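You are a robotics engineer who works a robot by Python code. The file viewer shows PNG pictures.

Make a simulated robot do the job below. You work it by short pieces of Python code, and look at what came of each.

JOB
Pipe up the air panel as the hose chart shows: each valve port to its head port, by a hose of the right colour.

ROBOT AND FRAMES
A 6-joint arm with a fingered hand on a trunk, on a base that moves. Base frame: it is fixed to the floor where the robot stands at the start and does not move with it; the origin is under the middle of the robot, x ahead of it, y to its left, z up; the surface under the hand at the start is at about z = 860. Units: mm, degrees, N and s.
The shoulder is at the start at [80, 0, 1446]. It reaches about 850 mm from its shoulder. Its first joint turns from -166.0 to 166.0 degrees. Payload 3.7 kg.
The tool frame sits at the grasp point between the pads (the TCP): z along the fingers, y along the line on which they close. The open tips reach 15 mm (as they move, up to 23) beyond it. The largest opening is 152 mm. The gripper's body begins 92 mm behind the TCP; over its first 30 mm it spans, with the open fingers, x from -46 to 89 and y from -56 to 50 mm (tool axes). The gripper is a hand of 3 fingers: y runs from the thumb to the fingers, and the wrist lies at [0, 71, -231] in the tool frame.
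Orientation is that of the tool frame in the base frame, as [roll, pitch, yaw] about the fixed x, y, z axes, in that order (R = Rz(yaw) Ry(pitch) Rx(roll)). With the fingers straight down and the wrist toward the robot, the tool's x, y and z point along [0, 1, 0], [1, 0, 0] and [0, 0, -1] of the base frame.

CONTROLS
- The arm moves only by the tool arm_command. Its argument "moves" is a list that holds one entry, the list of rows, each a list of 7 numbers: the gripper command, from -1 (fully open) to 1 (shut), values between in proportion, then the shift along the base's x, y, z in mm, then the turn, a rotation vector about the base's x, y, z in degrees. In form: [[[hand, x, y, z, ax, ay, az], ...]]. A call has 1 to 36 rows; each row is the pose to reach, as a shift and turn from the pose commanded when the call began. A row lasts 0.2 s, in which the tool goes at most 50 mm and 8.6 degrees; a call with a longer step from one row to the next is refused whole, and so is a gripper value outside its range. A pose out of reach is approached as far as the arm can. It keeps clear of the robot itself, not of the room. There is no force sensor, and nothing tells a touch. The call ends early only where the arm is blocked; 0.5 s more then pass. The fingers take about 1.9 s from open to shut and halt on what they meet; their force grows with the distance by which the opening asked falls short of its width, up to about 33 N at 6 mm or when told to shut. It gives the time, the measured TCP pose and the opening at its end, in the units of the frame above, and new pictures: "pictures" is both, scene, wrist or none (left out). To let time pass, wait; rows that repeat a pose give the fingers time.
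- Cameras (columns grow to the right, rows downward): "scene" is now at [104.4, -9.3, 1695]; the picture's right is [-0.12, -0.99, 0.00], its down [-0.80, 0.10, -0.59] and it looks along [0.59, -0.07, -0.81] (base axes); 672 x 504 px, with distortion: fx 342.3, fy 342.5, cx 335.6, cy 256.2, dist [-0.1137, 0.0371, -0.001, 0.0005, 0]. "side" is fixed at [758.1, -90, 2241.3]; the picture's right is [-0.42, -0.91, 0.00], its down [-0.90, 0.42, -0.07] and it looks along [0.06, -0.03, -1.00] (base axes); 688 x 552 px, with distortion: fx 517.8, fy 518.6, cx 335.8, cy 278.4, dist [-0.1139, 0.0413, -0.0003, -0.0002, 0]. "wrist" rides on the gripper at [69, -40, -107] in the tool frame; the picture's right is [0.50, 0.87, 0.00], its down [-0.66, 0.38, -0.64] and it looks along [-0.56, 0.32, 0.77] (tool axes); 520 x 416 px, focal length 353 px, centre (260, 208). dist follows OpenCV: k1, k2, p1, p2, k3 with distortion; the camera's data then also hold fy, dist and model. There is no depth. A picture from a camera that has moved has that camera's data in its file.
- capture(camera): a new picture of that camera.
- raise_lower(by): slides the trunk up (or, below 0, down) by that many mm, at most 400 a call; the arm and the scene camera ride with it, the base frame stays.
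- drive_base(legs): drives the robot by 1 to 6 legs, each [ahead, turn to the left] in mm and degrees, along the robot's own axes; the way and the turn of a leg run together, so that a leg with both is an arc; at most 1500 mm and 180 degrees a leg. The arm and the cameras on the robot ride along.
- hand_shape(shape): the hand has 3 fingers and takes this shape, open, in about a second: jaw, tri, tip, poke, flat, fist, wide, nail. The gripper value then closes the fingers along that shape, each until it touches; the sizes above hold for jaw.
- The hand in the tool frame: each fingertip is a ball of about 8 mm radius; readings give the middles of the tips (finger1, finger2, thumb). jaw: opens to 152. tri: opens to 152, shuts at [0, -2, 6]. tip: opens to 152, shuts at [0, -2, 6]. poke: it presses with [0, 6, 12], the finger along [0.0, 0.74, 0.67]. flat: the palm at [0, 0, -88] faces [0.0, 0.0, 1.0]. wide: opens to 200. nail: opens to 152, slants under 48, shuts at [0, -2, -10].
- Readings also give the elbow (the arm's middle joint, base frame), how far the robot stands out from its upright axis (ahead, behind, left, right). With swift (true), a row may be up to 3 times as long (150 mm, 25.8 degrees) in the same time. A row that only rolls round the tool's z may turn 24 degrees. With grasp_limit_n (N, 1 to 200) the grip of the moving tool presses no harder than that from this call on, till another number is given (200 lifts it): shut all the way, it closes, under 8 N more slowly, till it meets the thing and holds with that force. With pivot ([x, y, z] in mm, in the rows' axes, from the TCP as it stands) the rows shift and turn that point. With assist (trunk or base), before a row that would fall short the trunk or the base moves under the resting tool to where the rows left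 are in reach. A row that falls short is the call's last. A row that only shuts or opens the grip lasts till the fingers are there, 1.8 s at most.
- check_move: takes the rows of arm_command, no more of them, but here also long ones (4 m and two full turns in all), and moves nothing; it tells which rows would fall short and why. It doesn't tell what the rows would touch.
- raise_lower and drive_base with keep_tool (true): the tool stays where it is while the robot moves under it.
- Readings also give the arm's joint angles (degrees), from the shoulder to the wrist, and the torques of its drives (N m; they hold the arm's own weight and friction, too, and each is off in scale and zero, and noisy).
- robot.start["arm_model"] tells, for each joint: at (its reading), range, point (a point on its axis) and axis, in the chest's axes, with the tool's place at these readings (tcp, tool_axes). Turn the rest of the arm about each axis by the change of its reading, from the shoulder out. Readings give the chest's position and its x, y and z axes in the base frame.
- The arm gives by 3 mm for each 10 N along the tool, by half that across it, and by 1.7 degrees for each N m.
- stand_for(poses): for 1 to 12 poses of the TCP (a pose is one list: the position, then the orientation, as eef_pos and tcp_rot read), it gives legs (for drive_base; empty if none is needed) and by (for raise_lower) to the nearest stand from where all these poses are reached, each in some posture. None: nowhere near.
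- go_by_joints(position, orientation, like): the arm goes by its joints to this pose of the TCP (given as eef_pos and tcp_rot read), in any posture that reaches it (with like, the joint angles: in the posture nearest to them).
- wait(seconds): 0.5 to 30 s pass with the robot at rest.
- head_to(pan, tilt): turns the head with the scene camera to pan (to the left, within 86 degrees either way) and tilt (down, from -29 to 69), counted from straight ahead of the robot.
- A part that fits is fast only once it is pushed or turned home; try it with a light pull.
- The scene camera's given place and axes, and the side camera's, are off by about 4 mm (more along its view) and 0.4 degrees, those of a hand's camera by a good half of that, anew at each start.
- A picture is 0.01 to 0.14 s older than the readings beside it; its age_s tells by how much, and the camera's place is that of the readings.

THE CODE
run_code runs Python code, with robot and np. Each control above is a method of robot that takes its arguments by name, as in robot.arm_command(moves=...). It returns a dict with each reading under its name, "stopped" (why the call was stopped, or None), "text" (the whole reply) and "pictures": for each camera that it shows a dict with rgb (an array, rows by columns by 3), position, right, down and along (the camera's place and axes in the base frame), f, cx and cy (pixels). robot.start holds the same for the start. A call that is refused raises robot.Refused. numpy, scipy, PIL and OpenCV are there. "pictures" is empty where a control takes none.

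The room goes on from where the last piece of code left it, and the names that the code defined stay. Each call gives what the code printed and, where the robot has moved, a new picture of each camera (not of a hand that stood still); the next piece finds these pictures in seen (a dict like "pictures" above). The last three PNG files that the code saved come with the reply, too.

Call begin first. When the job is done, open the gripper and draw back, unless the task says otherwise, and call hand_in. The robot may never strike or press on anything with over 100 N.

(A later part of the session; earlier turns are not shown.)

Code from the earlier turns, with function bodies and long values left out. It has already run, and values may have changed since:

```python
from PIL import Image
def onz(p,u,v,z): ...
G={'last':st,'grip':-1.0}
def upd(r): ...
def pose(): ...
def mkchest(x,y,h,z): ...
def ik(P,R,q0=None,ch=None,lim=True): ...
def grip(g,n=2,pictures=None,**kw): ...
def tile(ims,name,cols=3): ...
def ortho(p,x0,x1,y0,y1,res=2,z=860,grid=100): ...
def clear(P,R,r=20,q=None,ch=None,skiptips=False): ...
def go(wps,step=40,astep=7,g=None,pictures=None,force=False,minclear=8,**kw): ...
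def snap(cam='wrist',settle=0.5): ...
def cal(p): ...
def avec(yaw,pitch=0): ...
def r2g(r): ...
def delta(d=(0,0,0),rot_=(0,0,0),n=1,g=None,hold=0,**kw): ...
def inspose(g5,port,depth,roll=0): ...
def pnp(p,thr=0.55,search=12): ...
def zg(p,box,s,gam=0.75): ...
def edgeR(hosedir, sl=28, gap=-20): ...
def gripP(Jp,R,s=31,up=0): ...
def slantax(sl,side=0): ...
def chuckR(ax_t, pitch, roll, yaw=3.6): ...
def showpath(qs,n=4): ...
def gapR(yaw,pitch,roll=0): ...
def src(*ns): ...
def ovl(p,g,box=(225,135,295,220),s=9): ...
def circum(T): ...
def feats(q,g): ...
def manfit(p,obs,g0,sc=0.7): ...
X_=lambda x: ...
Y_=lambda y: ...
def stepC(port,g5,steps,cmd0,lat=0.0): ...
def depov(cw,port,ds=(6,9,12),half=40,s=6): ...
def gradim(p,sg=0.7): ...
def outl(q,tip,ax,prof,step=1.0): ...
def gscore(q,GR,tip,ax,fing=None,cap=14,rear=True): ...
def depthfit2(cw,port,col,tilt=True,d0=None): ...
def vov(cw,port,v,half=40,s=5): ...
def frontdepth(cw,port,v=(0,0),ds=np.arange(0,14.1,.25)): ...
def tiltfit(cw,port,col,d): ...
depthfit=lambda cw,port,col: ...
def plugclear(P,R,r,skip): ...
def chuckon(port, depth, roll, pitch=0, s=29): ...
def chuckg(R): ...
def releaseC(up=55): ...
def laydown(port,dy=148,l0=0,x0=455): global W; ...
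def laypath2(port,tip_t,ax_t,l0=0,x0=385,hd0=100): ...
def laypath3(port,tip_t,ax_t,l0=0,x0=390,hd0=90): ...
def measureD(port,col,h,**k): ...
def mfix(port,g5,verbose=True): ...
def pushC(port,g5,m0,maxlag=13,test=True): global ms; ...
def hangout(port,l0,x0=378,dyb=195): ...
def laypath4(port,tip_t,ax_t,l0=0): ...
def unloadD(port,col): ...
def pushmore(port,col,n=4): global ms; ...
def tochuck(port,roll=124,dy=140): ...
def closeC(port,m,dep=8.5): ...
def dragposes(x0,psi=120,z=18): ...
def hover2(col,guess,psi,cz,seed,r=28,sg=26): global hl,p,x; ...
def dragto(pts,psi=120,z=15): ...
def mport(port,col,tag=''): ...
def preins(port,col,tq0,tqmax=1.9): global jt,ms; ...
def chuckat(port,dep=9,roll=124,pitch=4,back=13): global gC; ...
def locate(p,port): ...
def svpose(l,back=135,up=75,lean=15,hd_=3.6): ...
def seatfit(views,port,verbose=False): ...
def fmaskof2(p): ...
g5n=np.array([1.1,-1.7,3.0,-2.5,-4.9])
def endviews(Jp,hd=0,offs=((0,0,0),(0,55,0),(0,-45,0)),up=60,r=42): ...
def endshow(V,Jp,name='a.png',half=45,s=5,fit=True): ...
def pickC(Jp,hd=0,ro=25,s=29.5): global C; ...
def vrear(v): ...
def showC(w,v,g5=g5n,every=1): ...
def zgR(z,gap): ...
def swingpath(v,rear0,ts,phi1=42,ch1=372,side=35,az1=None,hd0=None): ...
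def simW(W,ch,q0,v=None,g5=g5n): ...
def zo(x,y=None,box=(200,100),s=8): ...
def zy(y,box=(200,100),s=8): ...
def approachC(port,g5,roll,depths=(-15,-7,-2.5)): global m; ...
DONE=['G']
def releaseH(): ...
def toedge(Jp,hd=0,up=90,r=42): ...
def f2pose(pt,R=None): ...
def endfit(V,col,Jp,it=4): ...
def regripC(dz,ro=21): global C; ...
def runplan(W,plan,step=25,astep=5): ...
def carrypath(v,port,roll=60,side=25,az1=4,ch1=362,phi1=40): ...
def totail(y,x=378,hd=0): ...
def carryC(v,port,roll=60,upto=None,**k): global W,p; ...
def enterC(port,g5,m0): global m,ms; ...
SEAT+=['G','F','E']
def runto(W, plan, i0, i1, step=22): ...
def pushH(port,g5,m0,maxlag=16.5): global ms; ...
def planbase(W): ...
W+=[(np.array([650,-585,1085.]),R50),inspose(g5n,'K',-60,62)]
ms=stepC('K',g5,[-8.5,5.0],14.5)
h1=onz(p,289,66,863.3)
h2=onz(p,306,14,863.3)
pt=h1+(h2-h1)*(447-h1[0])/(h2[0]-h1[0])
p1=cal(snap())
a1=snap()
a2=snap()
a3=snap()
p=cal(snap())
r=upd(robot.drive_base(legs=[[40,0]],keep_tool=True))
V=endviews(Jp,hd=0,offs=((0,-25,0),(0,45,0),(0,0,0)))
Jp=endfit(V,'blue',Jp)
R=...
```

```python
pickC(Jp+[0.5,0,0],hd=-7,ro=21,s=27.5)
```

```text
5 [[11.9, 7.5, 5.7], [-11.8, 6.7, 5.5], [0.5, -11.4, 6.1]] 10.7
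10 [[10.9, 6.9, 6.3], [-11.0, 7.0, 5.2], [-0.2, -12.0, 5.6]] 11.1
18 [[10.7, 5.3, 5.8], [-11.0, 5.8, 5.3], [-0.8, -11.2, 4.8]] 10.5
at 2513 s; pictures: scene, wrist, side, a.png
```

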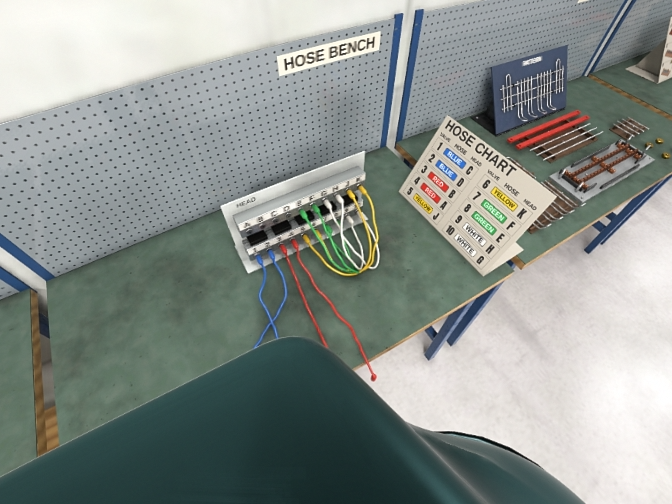

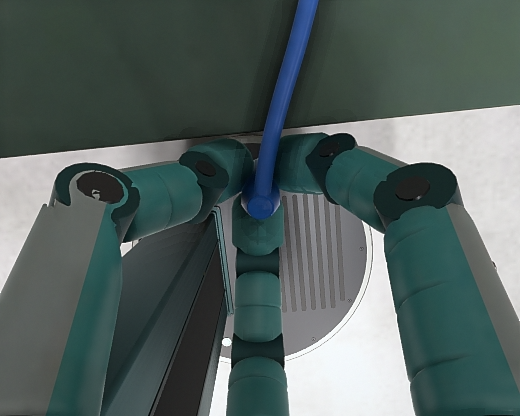

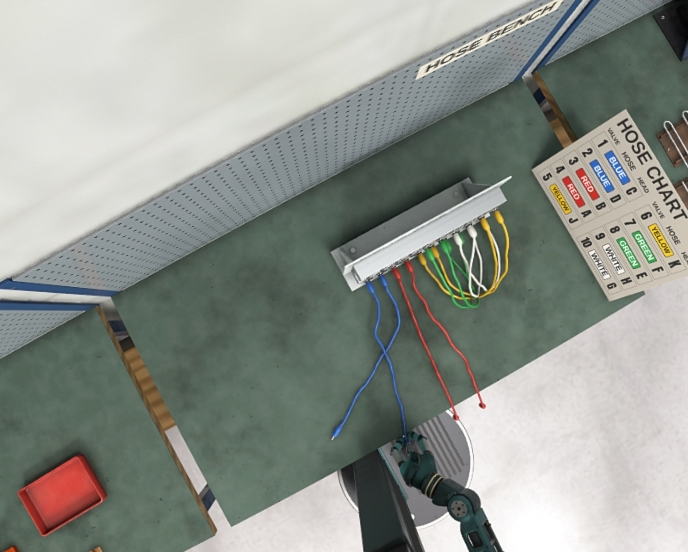

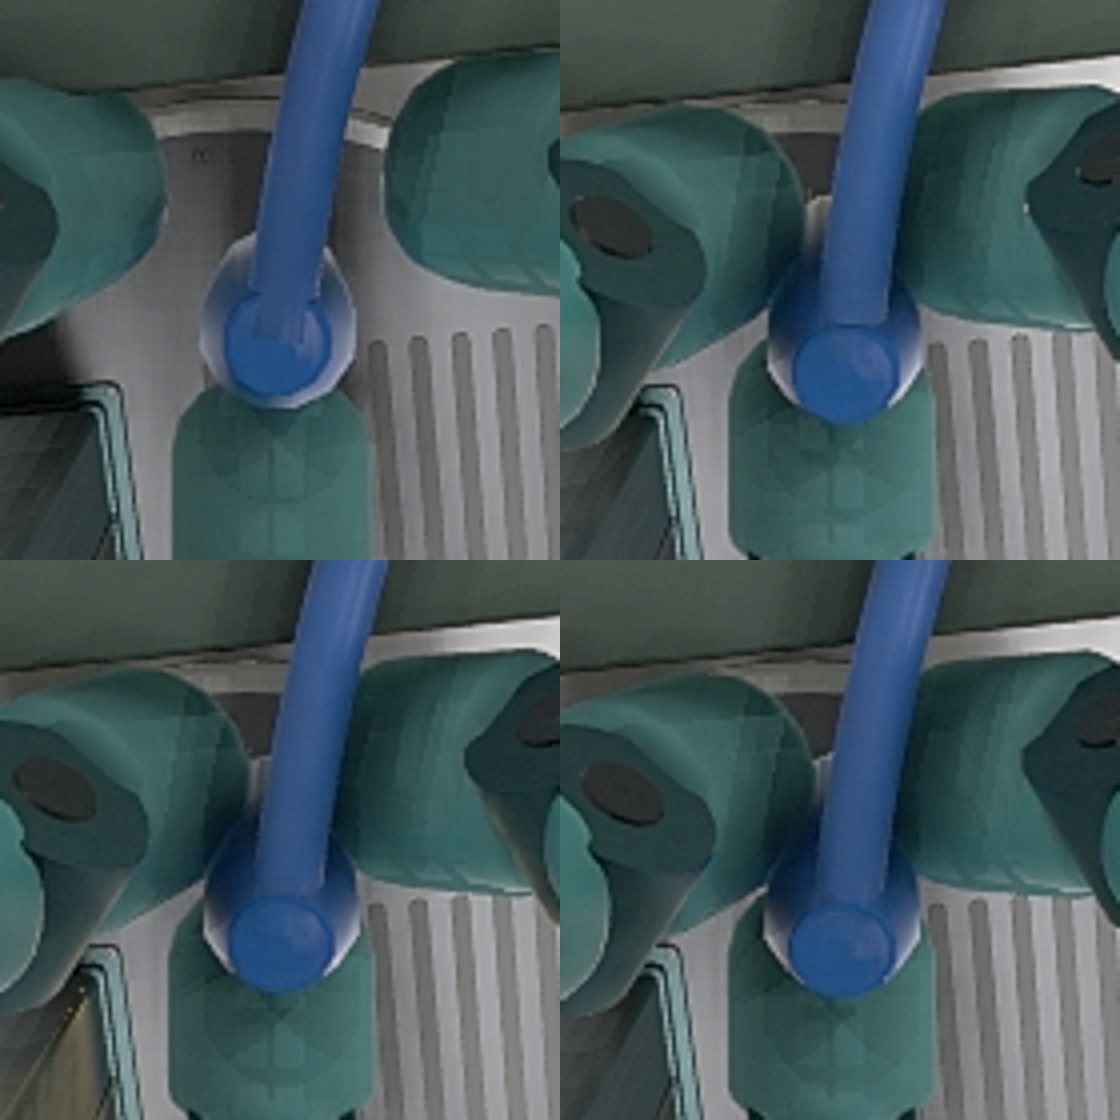

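```python
def carryC(v,port,roll=60,**k):
    global W,p
    W=carrypath(v,port,roll,**k);plan=planbase(W+[inspose(g5n,port,30,roll)]);print(plan);n=len(W)
    runplan(W[:13],[(s,i,min(j,13)) for s,i,j in plan if i<13]);a1=snap();s1=snap('side',0)
    rest=[(s,i,min(j,n)) for s,i,j in plan if j>13];s0=[s for s,i,j in plan if i<13][-1]
    runplan(W[:n],[(s-s0,max(i,12),j) for s,i,j in rest],step=20);p=snap()
    tile([a1['rgb'],s1['rgb'][130:546,168:688]],'b.png',2)
    Image.fromarray(zg(p,(200,100,320,230),8)).save('a.png');r_=pnp(p);print(p['tips'],r_[1:],G['last']['robot x, y, heading'])
    if len(r_[1])>=2: G['off']=r_[2][:3]
carryC('1','C',az1=2,ch1=368)
```

```text
[(0, 0, 17)]
[[ 10.7   5.3   5.8]
 [-11.    5.8   5.3]
 [ -0.8 -11.2   4.8]] (['B', 'C'], array([-0.55, -0.41,  0.91,  0.  ,  0.01, -0.02]), 0.0005888244122361402) [119.5, -90.7, -86.3]
at 2529 s; pictures: scene, wrist, side, b.png, a.png
```

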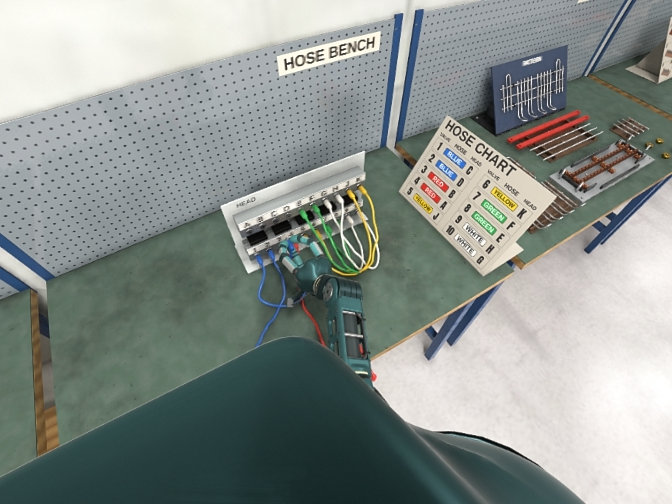

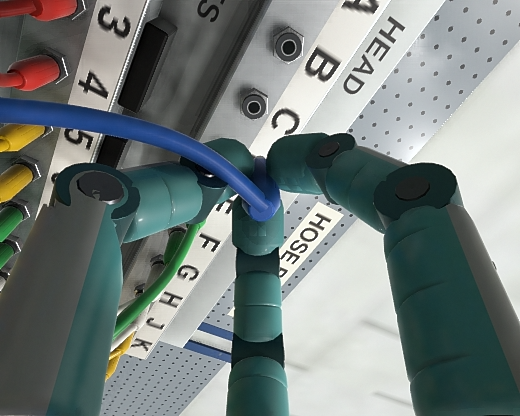

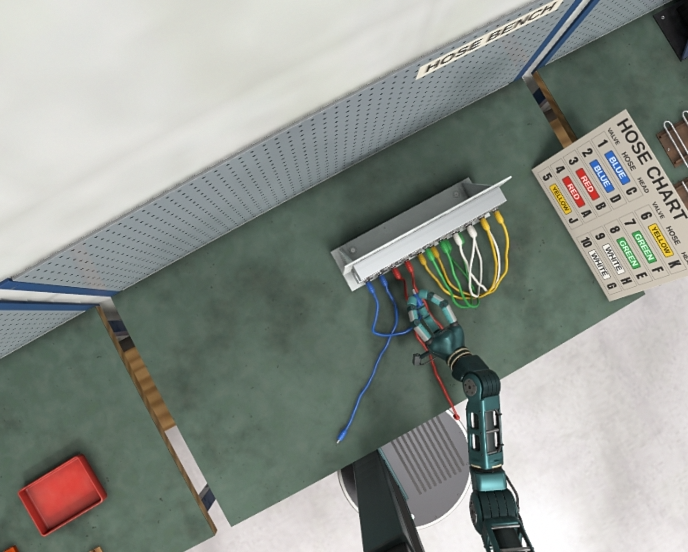

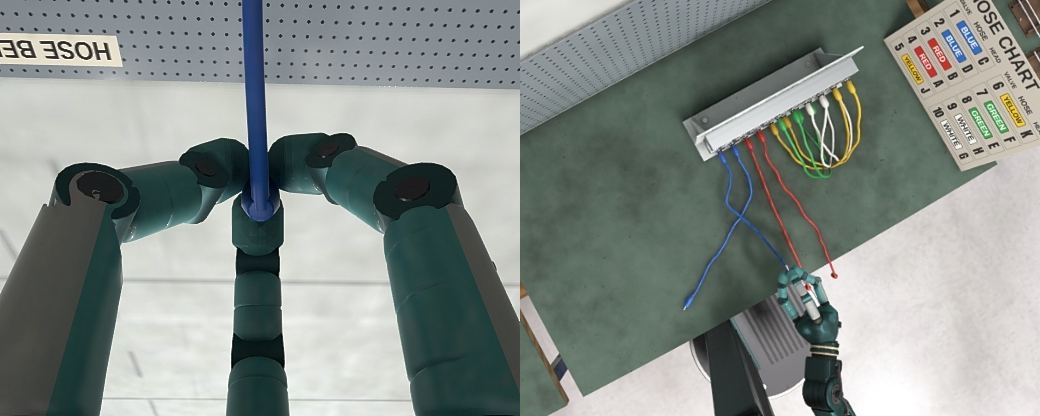

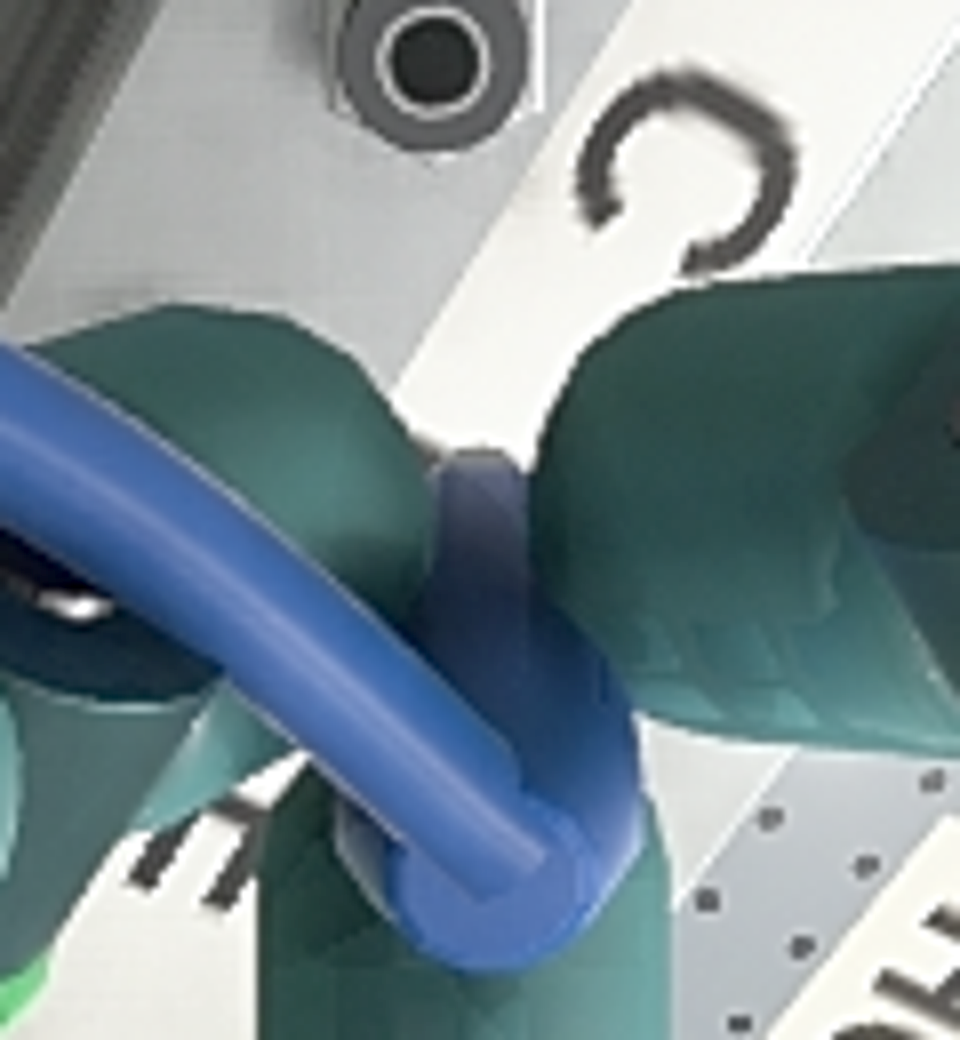

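```python
obs=dict(wl=(zo(332),.4),wr=(zo(642),.4),rb=(zy(972),.4),rl=(zo(386),.6),rr=(zo(594),.6),st=(zy(461),.5),tt=(zy(446),.3),tx=(zo(479),.4))
g5=manfit(p,obs,g5n);print(g5);print(ik(*inspose(g5,'C',30,60)))
m=approachC('C',g5,60)
ent=enterC('C',g5,m);print(ent)
```

```text
cc [-0.26  0.68  5.33] res [ 0.6 -0.3 -0.2 -0.4  0.1  1.1 -0.4 -0.  -0.5  0.6 -0.1] tip (array([-2.55,  1.58, 28.5 ]), array([-0.11,  0.06,  0.99])) sd [0.44 0.29 0.86] [0.4 0.4]
[ 0.9  -0.14 -1.25 -3.28 -6.59]
(array([-68.94,  36.69,   0.  ,  37.78,  34.79, -36.45, -48.72]), np.float64(0.03437242949001752))
d,l,u [-27.7   1.6   0.2] ang [-0.1  0. ] ['B', 'C'] off [-0.5  0.3  0.9 -0.1 -0.  -0. ] tq [-0.84, 11.17, 1.3, 3.64]
d,l,u [-14.7  -0.1  -0.1] ang [-0.1 -0. ] ['B', 'C', 'D'] off [-1.3  1.3  1.3 -0.1 -0.  -0. ] tq [-1.23, 11.02, 1.77, 4.1]
d,l,u [-6.6  0.2 -0. ] ang [-0.1 -0.1] ['B', 'D'] off [-0.5  0.3  2.4 -0.  -0.   0. ] tq [-0.86, 11.91, 0.69, 3.94]
d,l,u [-2.6  0.4 -0.4] ang [-0.1 -0. ] ['B', 'D'] off [-0.9  0.5  0.6 -0.   0.  -0. ] tq [-1.33, 12.72, 1.05, 3.82]
cmd 0.3 d,l,u [ 0.3 -0.1  0.4] ang [-0.1  0. ] 2 tq [-1.23, 11.93, 1.29, 3.9, 0.5, 0.96, 0.15] tips [5.8 5.3 4.8]
cmd 3.2 d,l,u [ 2.6 -0.2  0.1] ang [-0.   0.1] 2 tq [-1.41, 12.65, 0.99, 3.63, 0.64, 0.93, 0.24] tips [5.8 5.3 4.8]
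True
at 2538 s; pictures: scene, wrist, side, a.png, b.png
```

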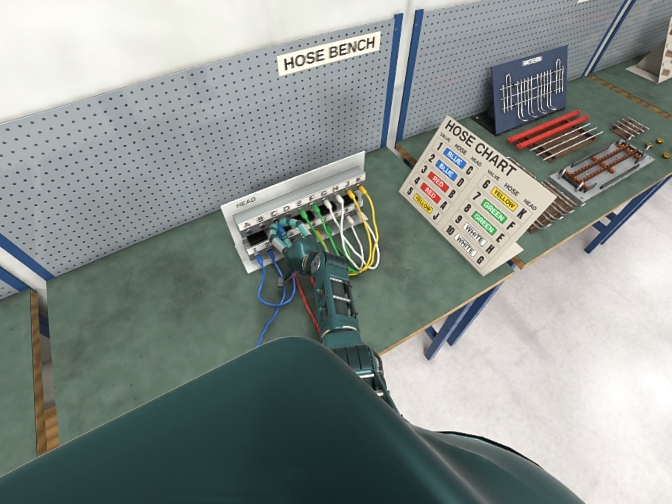

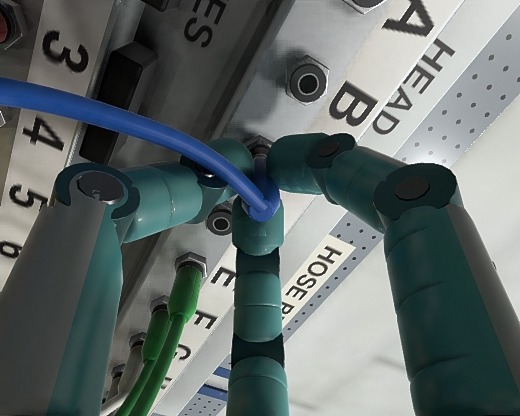

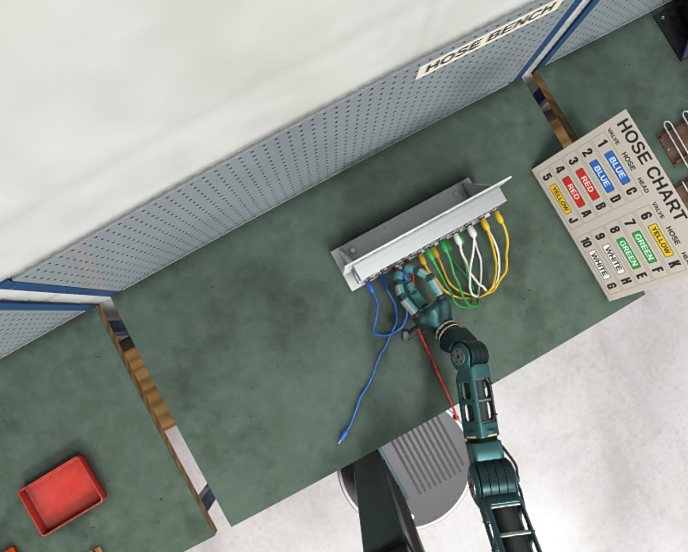

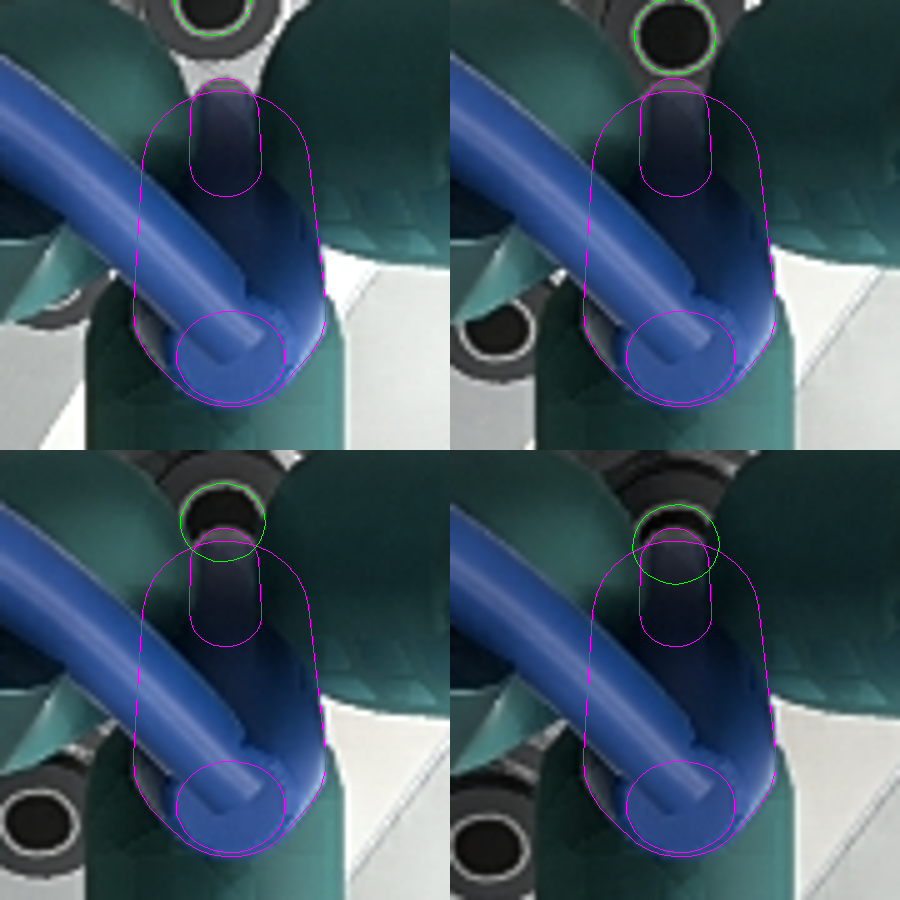

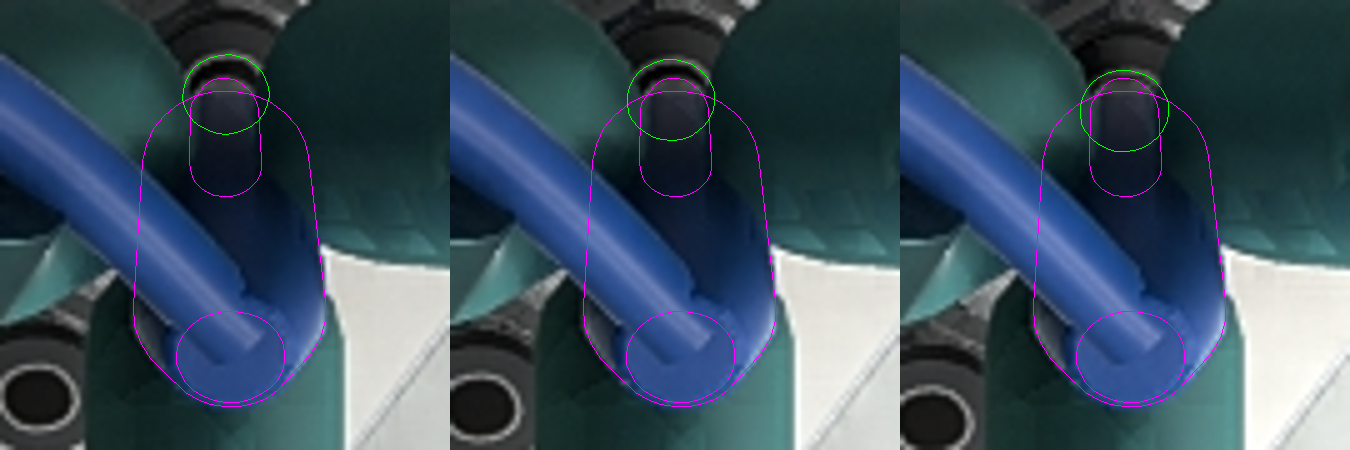

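```python
def pushH(port,g5,m0,maxlag=16.5):
    global ms
    ms=[m0];cmd=m0.get('cmd',m0['e'][0]);ok_=False;t0=G['last']['joint torques'][1]
    while cmd-ms[-1]['e'][0]<maxlag and cmd<32:
        mm=stepC(port,g5,[2.5 if cmd<20 else 1.8],cmd)[0];cmd=mm['cmd'];ms.append(mm);f_=frontdepth(mm['cw'],port)
        if cmd>15 and f_[0]>11.7 and mm['e'][0]>12 and mm['e'][0]-ms[-2]['e'][0]>2.0: ok_=True;break
        if np.abs(mm['e'][1:]).max()>3 or G['last']['joint torques'][1]>t0+10.5: break
    n1=len(ms)
    if ok_:
        lag=cmd-ms[-1]['e'][0];ms+=stepC(port,g5,[1.0,-2.0-lag,-7,5.5],cmd)
    sel=[ms[0],ms[max(0,n1-2)],ms[n1-1]]+ms[n1+1:] if ok_ else ms[-6:]
    fd=[frontdepth(k['cw'],port)[0] for k in ms];print('front',fd)
    tile([zg(k['p'],(212,115,302,215),4,0.6) for k in sel],'c.png',3);return ok_ and fd[-2]>11.6
ok=pushH('C',g5,m);print(ok)
```

```text
cmd 5.7 d,l,u [ 5.  -0.5  0.1] ang [-0.1  0.1] 2 tq [-1.45, 12.92, 1.21, 3.54, 0.49, 0.89, 0.15] tips [5.8 5.3 4.8]
cmd 8.2 d,l,u [ 6.1 -0.4  0.2] ang [-0.1 -0. ] 2 tq [-2.41, 13.47, 1.4, 3.41, 0.61, 0.95, 0.26] tips [5.8 5.3 4.8]
cmd 10.7 d,l,u [ 8.7 -0.7  0.1] ang [-0.2  0. ] 2 tq [-1.46, 13.44, 0.93, 4.05, 0.61, 0.94, 0.22] tips [5.8 5.3 4.8]
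cmd 13.2 d,l,u [ 9.2 -0.7 -0.1] ang [-0.1  0.1] 2 tq [-1.67, 14.69, 0.68, 3.86, 0.7, 1.2, 0.2] tips [5.8 5.3 4.8]
cmd 15.7 d,l,u [10.4 -0.7 -0.1] ang [-0.2  0.1] 2 tq [-3.09, 16.4, 1.44, 3.97, 0.73, 1.15, 0.24] tips [5.8 5.3 4.8]
cmd 18.2 d,l,u [11.2 -0.9 -0.2] ang [-0.1  0. ] 2 tq [-3.62, 16.78, 0.75, 4.82, 0.78, 1.43, 0.29] tips [5.8 5.3 4.8]
cmd 20.7 d,l,u [15. -1. -0.] ang [-0.1  0.1] 2 tq [-2.06, 15.03, 1.28, 3.9, 0.62, 1.18, 0.3] tips [5.8 5.3 4.8]
cmd 21.7 d,l,u [15.5 -1.   0. ] ang [-0.2  0.1] 2 tq [-3.29, 16.2, 0.91, 3.87, 0.61, 1.19, 0.21] tips [5.8 5.3 4.8]
cmd 14.0 d,l,u [14.8 -0.8  0.3] ang [-0.1  0.1] 2 tq [-1.79, 11.55, 1.36, 4.15, 0.47, 0.61, 0.08] tips [5.8 5.3 4.8]
cmd 7.0 d,l,u [12.6 -0.6  0.4] ang [-0.1  0.1] 2 tq [-0.14, 8.15, 0.66, 2.59, 0.26, -0.23, -0.07] tips [5.8 5.3 4.8]
cmd 12.5 d,l,u [13.2 -0.7  0.4] ang [-0.2  0. ] 2 tq [-1.62, 11.75, 1.26, 3.02, 0.4, 0.37, 0.08] tips [5.8 5.3 4.8]
front [6.75, 6.75, 6.75, 7.75, 8.0, 9.0, 9.5, 13.0, 13.25, 13.25, 12.5, 12.5]
True
at 2550 s; pictures: scene, wrist, side, c.png
```

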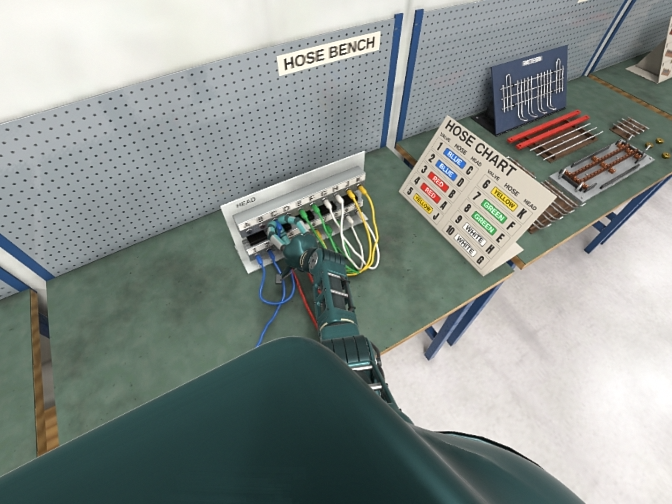

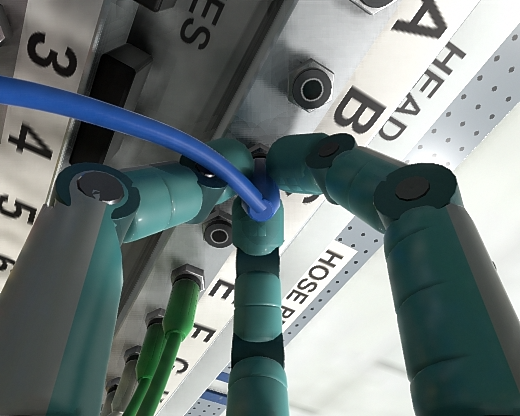

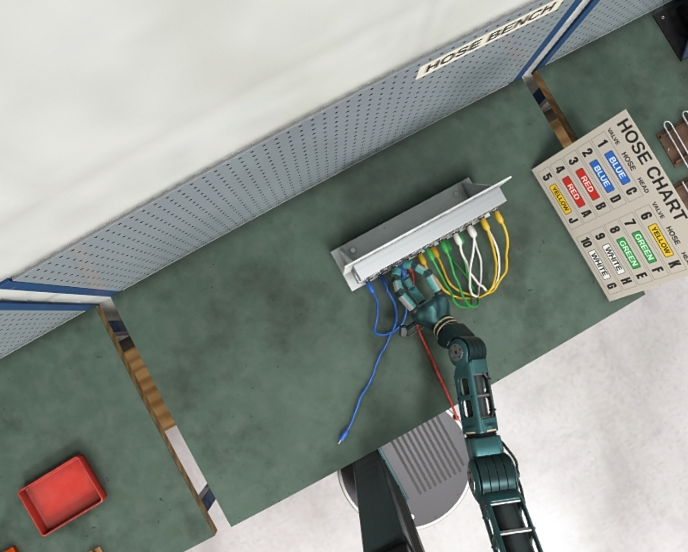

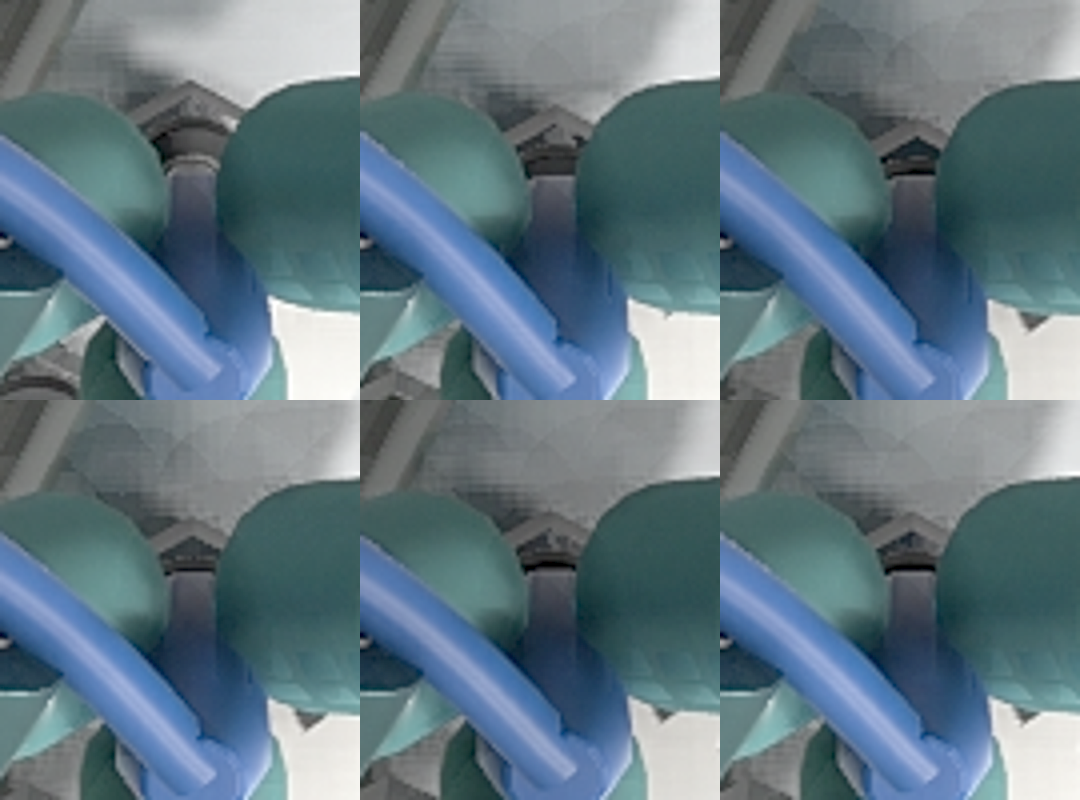

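```python
DONE.append('C');SEAT.append('C');releaseH()
s1=snap('side',0);print(onz(s1,343,436,866),onz(s1,357,408,863))
p=totail(0,450)
Image.fromarray(ortho(snap('side',0),330,850,-400,150,res=0.7,grid=50)).save('b.png')
```

```text
[454.67  30.05 866.  ] [505.45 -34.42 863.  ]
base [108.0, 29.7, -86.2]
[-81. -16.   0. 108.  51. -59.  86.] {'margin': 18.9, 'err': 0.0, 'maxjump': 4.8, 'q': array([-80.53, -16.2 ,   0.  , 107.95,  50.72, -59.12,  85.71]), 'clear': (26.3, 'table', 'f2tip')}
at 2565 s; pictures: scene, wrist, side, a.png, b.png
```

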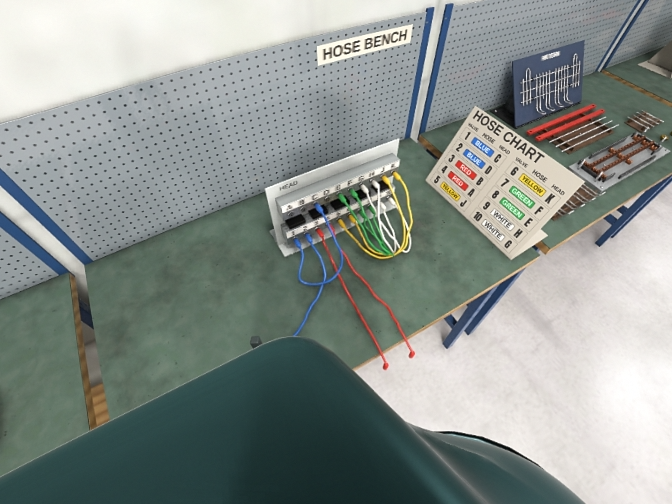

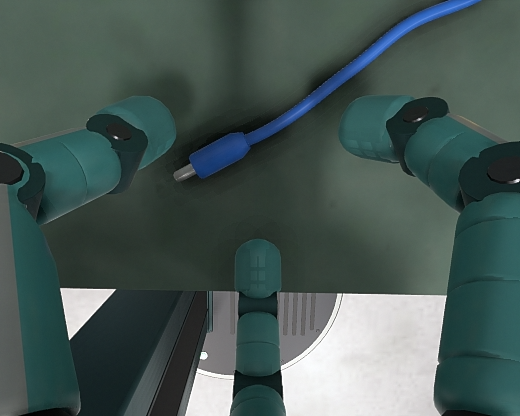

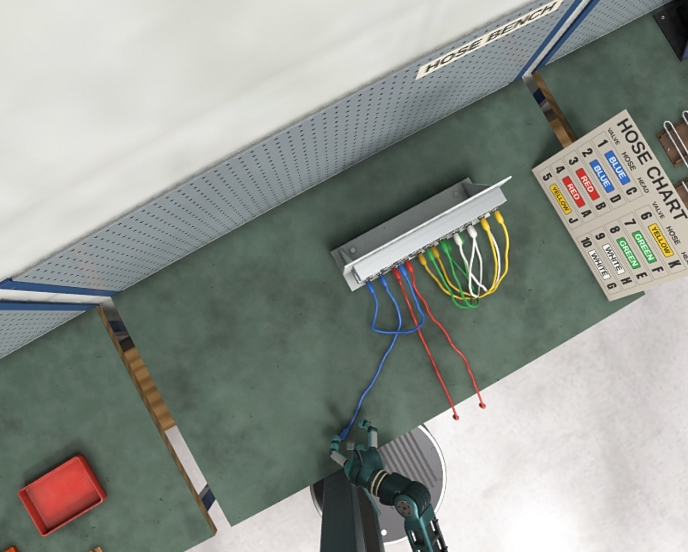

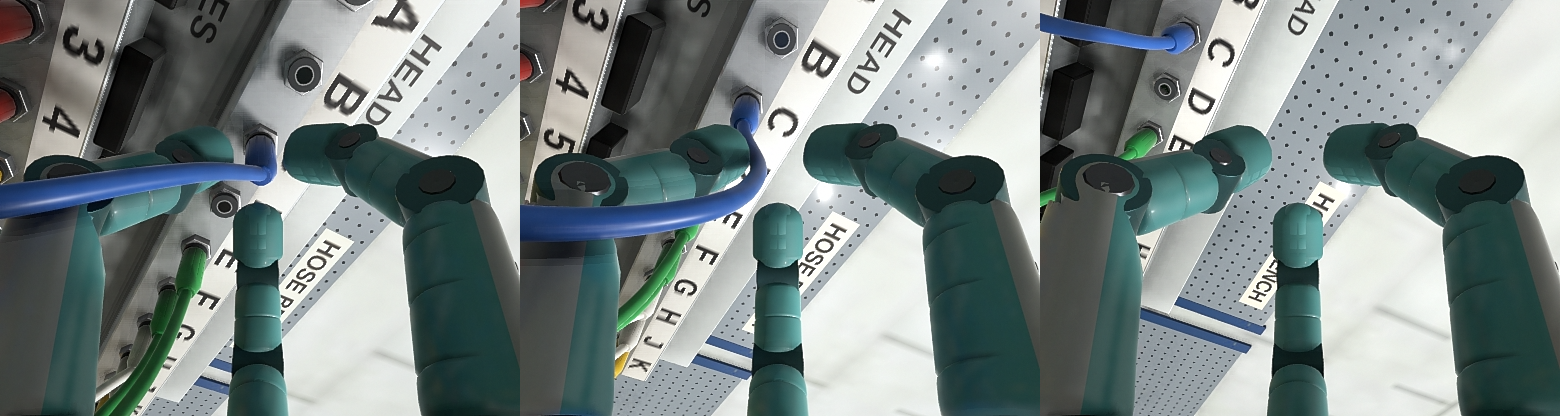

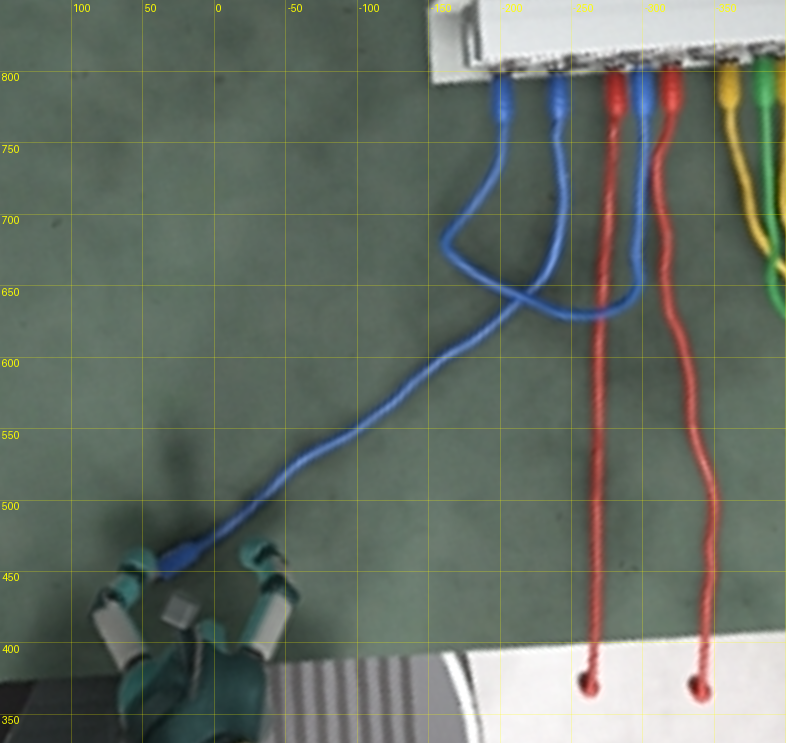

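```python
grip(r2g(50),3)
hs=[onz(p,*uv,863.3) for uv in ((250,138),(300,112),(340,80),(380,47),(410,24))];print(np.round(hs,1))
pt=hs[2]+(hs[3]-hs[2])*0.8;print(pt)
cen=np.array([700,-238.]);r0=np.linalg.norm(pt[:2]-cen);a0=np.degrees(np.arctan2(*(pt[:2]-cen)[::-1]));print(r0,a0)
def dragW(z):
    W=[]
    for t in np.linspace(0,1,9):
        a=a0+(169-a0)*t;r_=r0+(281-r0)*t;W.append(f2pose(np.r_[cen+avec(a)[:2]*r_,z],edgeR(-42+40*t,28,-30)))
    return W
W=dragW(872.3)
for by in (30,-20,-60):
    print(by);simW(W[::2],mkchest(108-(by-30)*0.065,by,-86.2,1472),G['last']['joint angles'])
```

```text
[[467.8  10.  863.3]
 [483.1 -14.5 863.3]
 [500.4 -33.  863.3]
 [517.6 -50.7 863.3]
 [529.3 -63.7 863.3]]
[514.14 -47.15 863.3 ]
266.3974106149114 134.2398400904111
30
[545. -73. 910.] z [ 0.35 -0.31 -0.88] gap [ 0.66 -0.59  0.47] d  [-91.  -1.   0.  90. -10. -31. 163.] 0.0 (21.7, 'table', 'f2tip')
[519. -95. 910.] z [ 0.4  -0.25 -0.88] gap [ 0.75 -0.47  0.47] d  [-81.  -6.   0.  95.  23. -33. 124.] 0.0 (21.7, 'table', 'f2tip')
[ 497. -121.  910.] z [ 0.44 -0.18 -0.88] gap [ 0.82 -0.33  0.47] d  [-68.  -8.   0.  97.  45. -46.  95.] 0.0 (21.7, 'table', 'f2tip')
[ 478. -151.  910.] z [ 0.46 -0.1  -0.88] gap [ 0.86 -0.18  0.47] d  [-55.  -7.   0.  95.  55. -64.  77.] 0.0 (21.7, 'table', 'f2tip')
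[ 464. -184.  910.] z [ 0.47 -0.02 -0.88] gap [ 0.88 -0.03  0.47] d  [-44.  -2.   0.  90.  58. -82.  65.] 0.0 (21.7, 'table', 'f2tip')
-20
[545. -73. 910.] z [ 0.35 -0.31 -0.88] gap [ 0.66 -0.59  0.47] d  [-101.   -0.    0.   89.  -25.  -34.  172.] 33.3 (21.7, 'table', 'f2tip')
[519. -95. 910.] z [ 0.4  -0.25 -0.88] gap [ 0.75 -0.47  0.47] d  [-92.  -7.   0.  96.   5. -30. 145.] 0.0 (21.7, 'table', 'f2tip')
[ 497. -121.  910.] z [ 0.44 -0.18 -0.88] gap [ 0.82 -0.33  0.47] d  [-79. -11.   0.  99.  36. -39. 107.] 0.0 (21.7, 'table', 'f2tip')
[ 478. -151.  910.] z [ 0.46 -0.1  -0.88] gap [ 0.86 -0.18  0.47] d  [-65. -11.   0.  99.  52. -56.  84.] 0.0 (21.7, 'table', 'f2tip')
[ 464. -184.  910.] z [ 0.47 -0.02 -0.88] gap [ 0.88 -0.03  0.47] d  [-52.  -7.   0.  96.  57. -75.  69.] 0.0 (21.7, 'table', 'f2tip')
-60
[545. -73. 910.] z [ 0.35 -0.31 -0.88] gap [ 0.66 -0.59  0.47] d  [-109.    2.    0.   87.  -34.  -38.  172.] 77.7 (21.7, 'table', 'f2tip')
[519. -95. 910.] z [ 0.4  -0.25 -0.88] gap [ 0.75 -0.47  0.47] d  [-101.   -6.    0.   95.  -10.  -31.  163.] 0.0 (21.7, 'table', 'f2tip')
[ 497. -121.  910.] z [ 0.44 -0.18 -0.88] gap [ 0.82 -0.33  0.47] d  [-89. -11.   0. 100.  25. -33. 122.] 0.0 (21.7, 'table', 'f2tip')
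[ 478. -151.  910.] z [ 0.46 -0.1  -0.88] gap [ 0.86 -0.18  0.47] d  [-75. -13.   0. 101.  48. -48.  91.] 0.0 (21.7, 'table', 'f2tip')
[ 464. -184.  910.] z [ 0.47 -0.02 -0.88] gap [ 0.88 -0.03  0.47] d  [-60. -11.   0.  99.  56. -68.  74.] 0.0 (21.7, 'table', 'f2tip')
at 2566 s; pictures: scene, wrist, side
```

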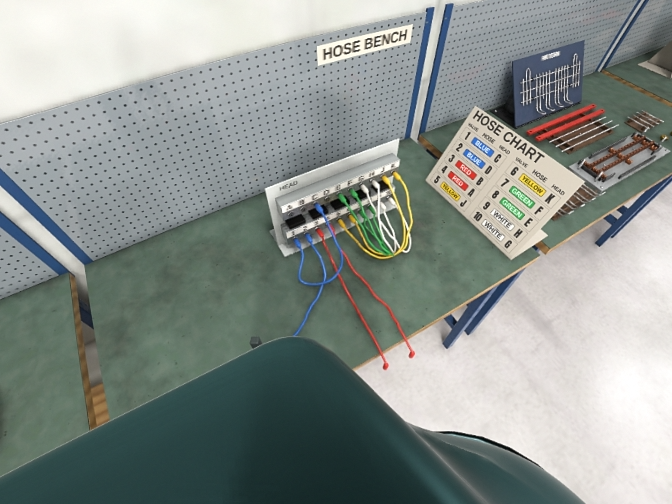

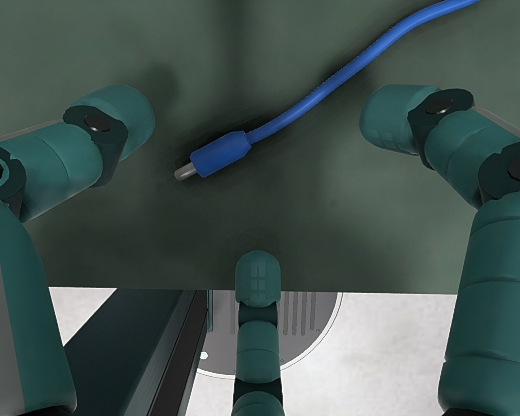

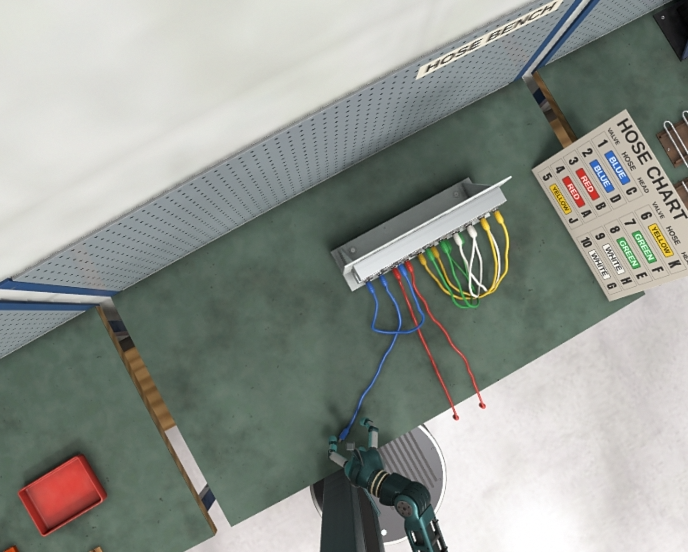

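```python
def dragW(z):
    W=[]
    for t in np.linspace(0,1,9):
        a=a0+(169-a0)*t;r_=r0+(274-r0)*t;W.append(f2pose(np.r_[cen+avec(a)[:2]*r_,z],edgeR(-38+42*t,28,-30)))
    return W
go([dragW(897)[0]],step=25,astep=6,minclear=5);p1=cal(snap())
f2=pose()[0]+pose()[1]@np.array(G['last']['fingertips'][1]);print(f2)
Image.fromarray(ortho(p1,460,570,-100,10,res=0.15,z=863.3,grid=10)).save('a.png')
```

```text
[512.68 -46.97 897.85]
at 2569 s; pictures: scene, wrist, side, a.png
```

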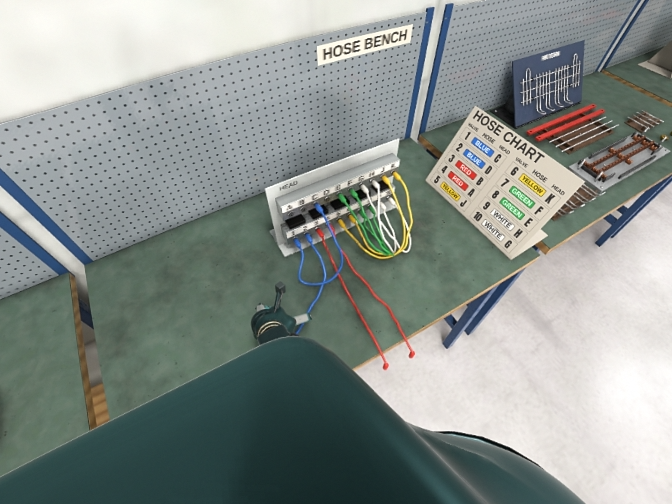

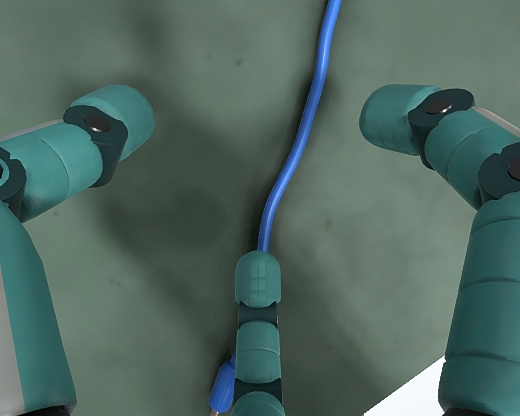

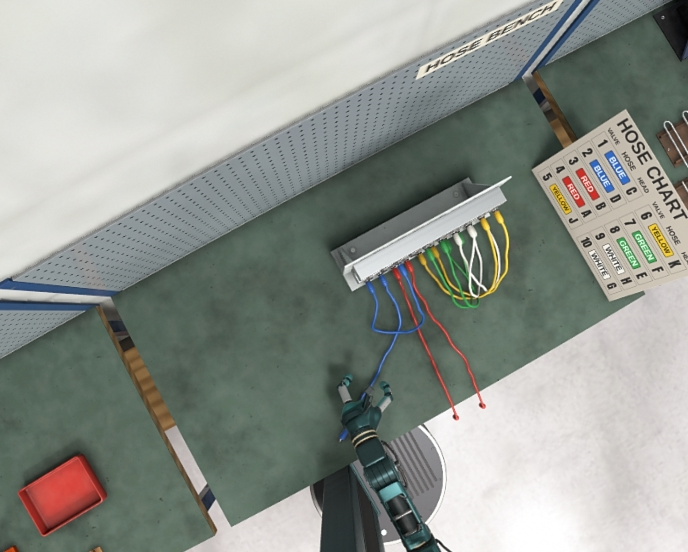

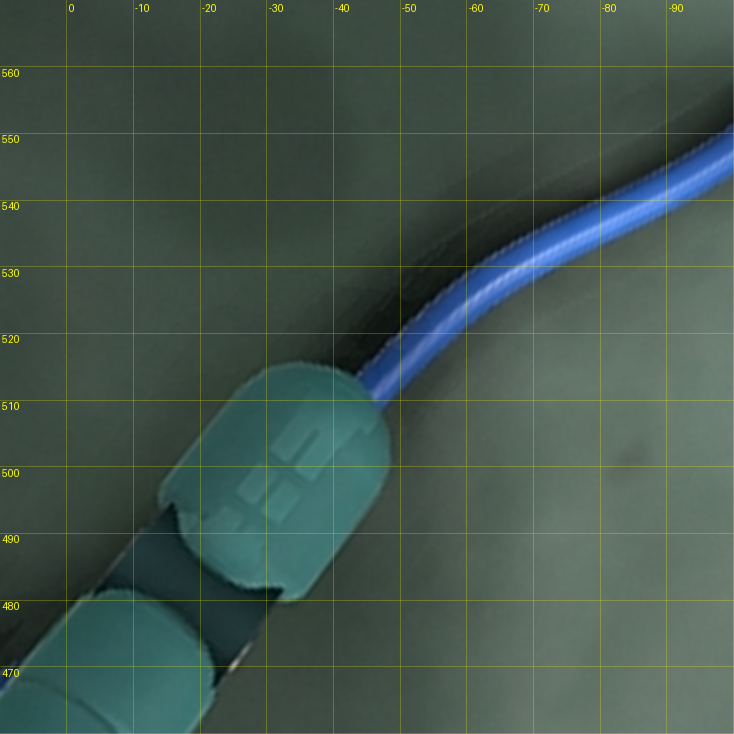

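```python
go([dragW(880)[0]],step=8,minclear=0);W=dragW(872.7);go(W[:1],step=3,minclear=-3);ims=[snap()['rgb']];print(G['last']['joint torques'])
for k in (3,6,9):
    go(W[k-3+(1 if k==3 else 0):k],step=7,astep=3,minclear=-3);ims.append(snap(settle=0)['rgb']);print(G['last']['joint torques'])
delta([0,0,30],n=4)
tile(ims,'a.png',2)
```

```text
[-0.71, 5.67, 1.26, 3.05, 0.03, 0.98, 0.15]
[0.18, 2.32, 0.88, 1.87, -0.22, 0.2, 0.19]
[0.87, 2.04, 0.9, 1.07, -0.62, 0.48, 0.0]
[0.62, 4.59, 1.14, 1.53, -1.12, 0.74, 0.15]
at 2579 s; pictures: scene, wrist, side, a.png
```

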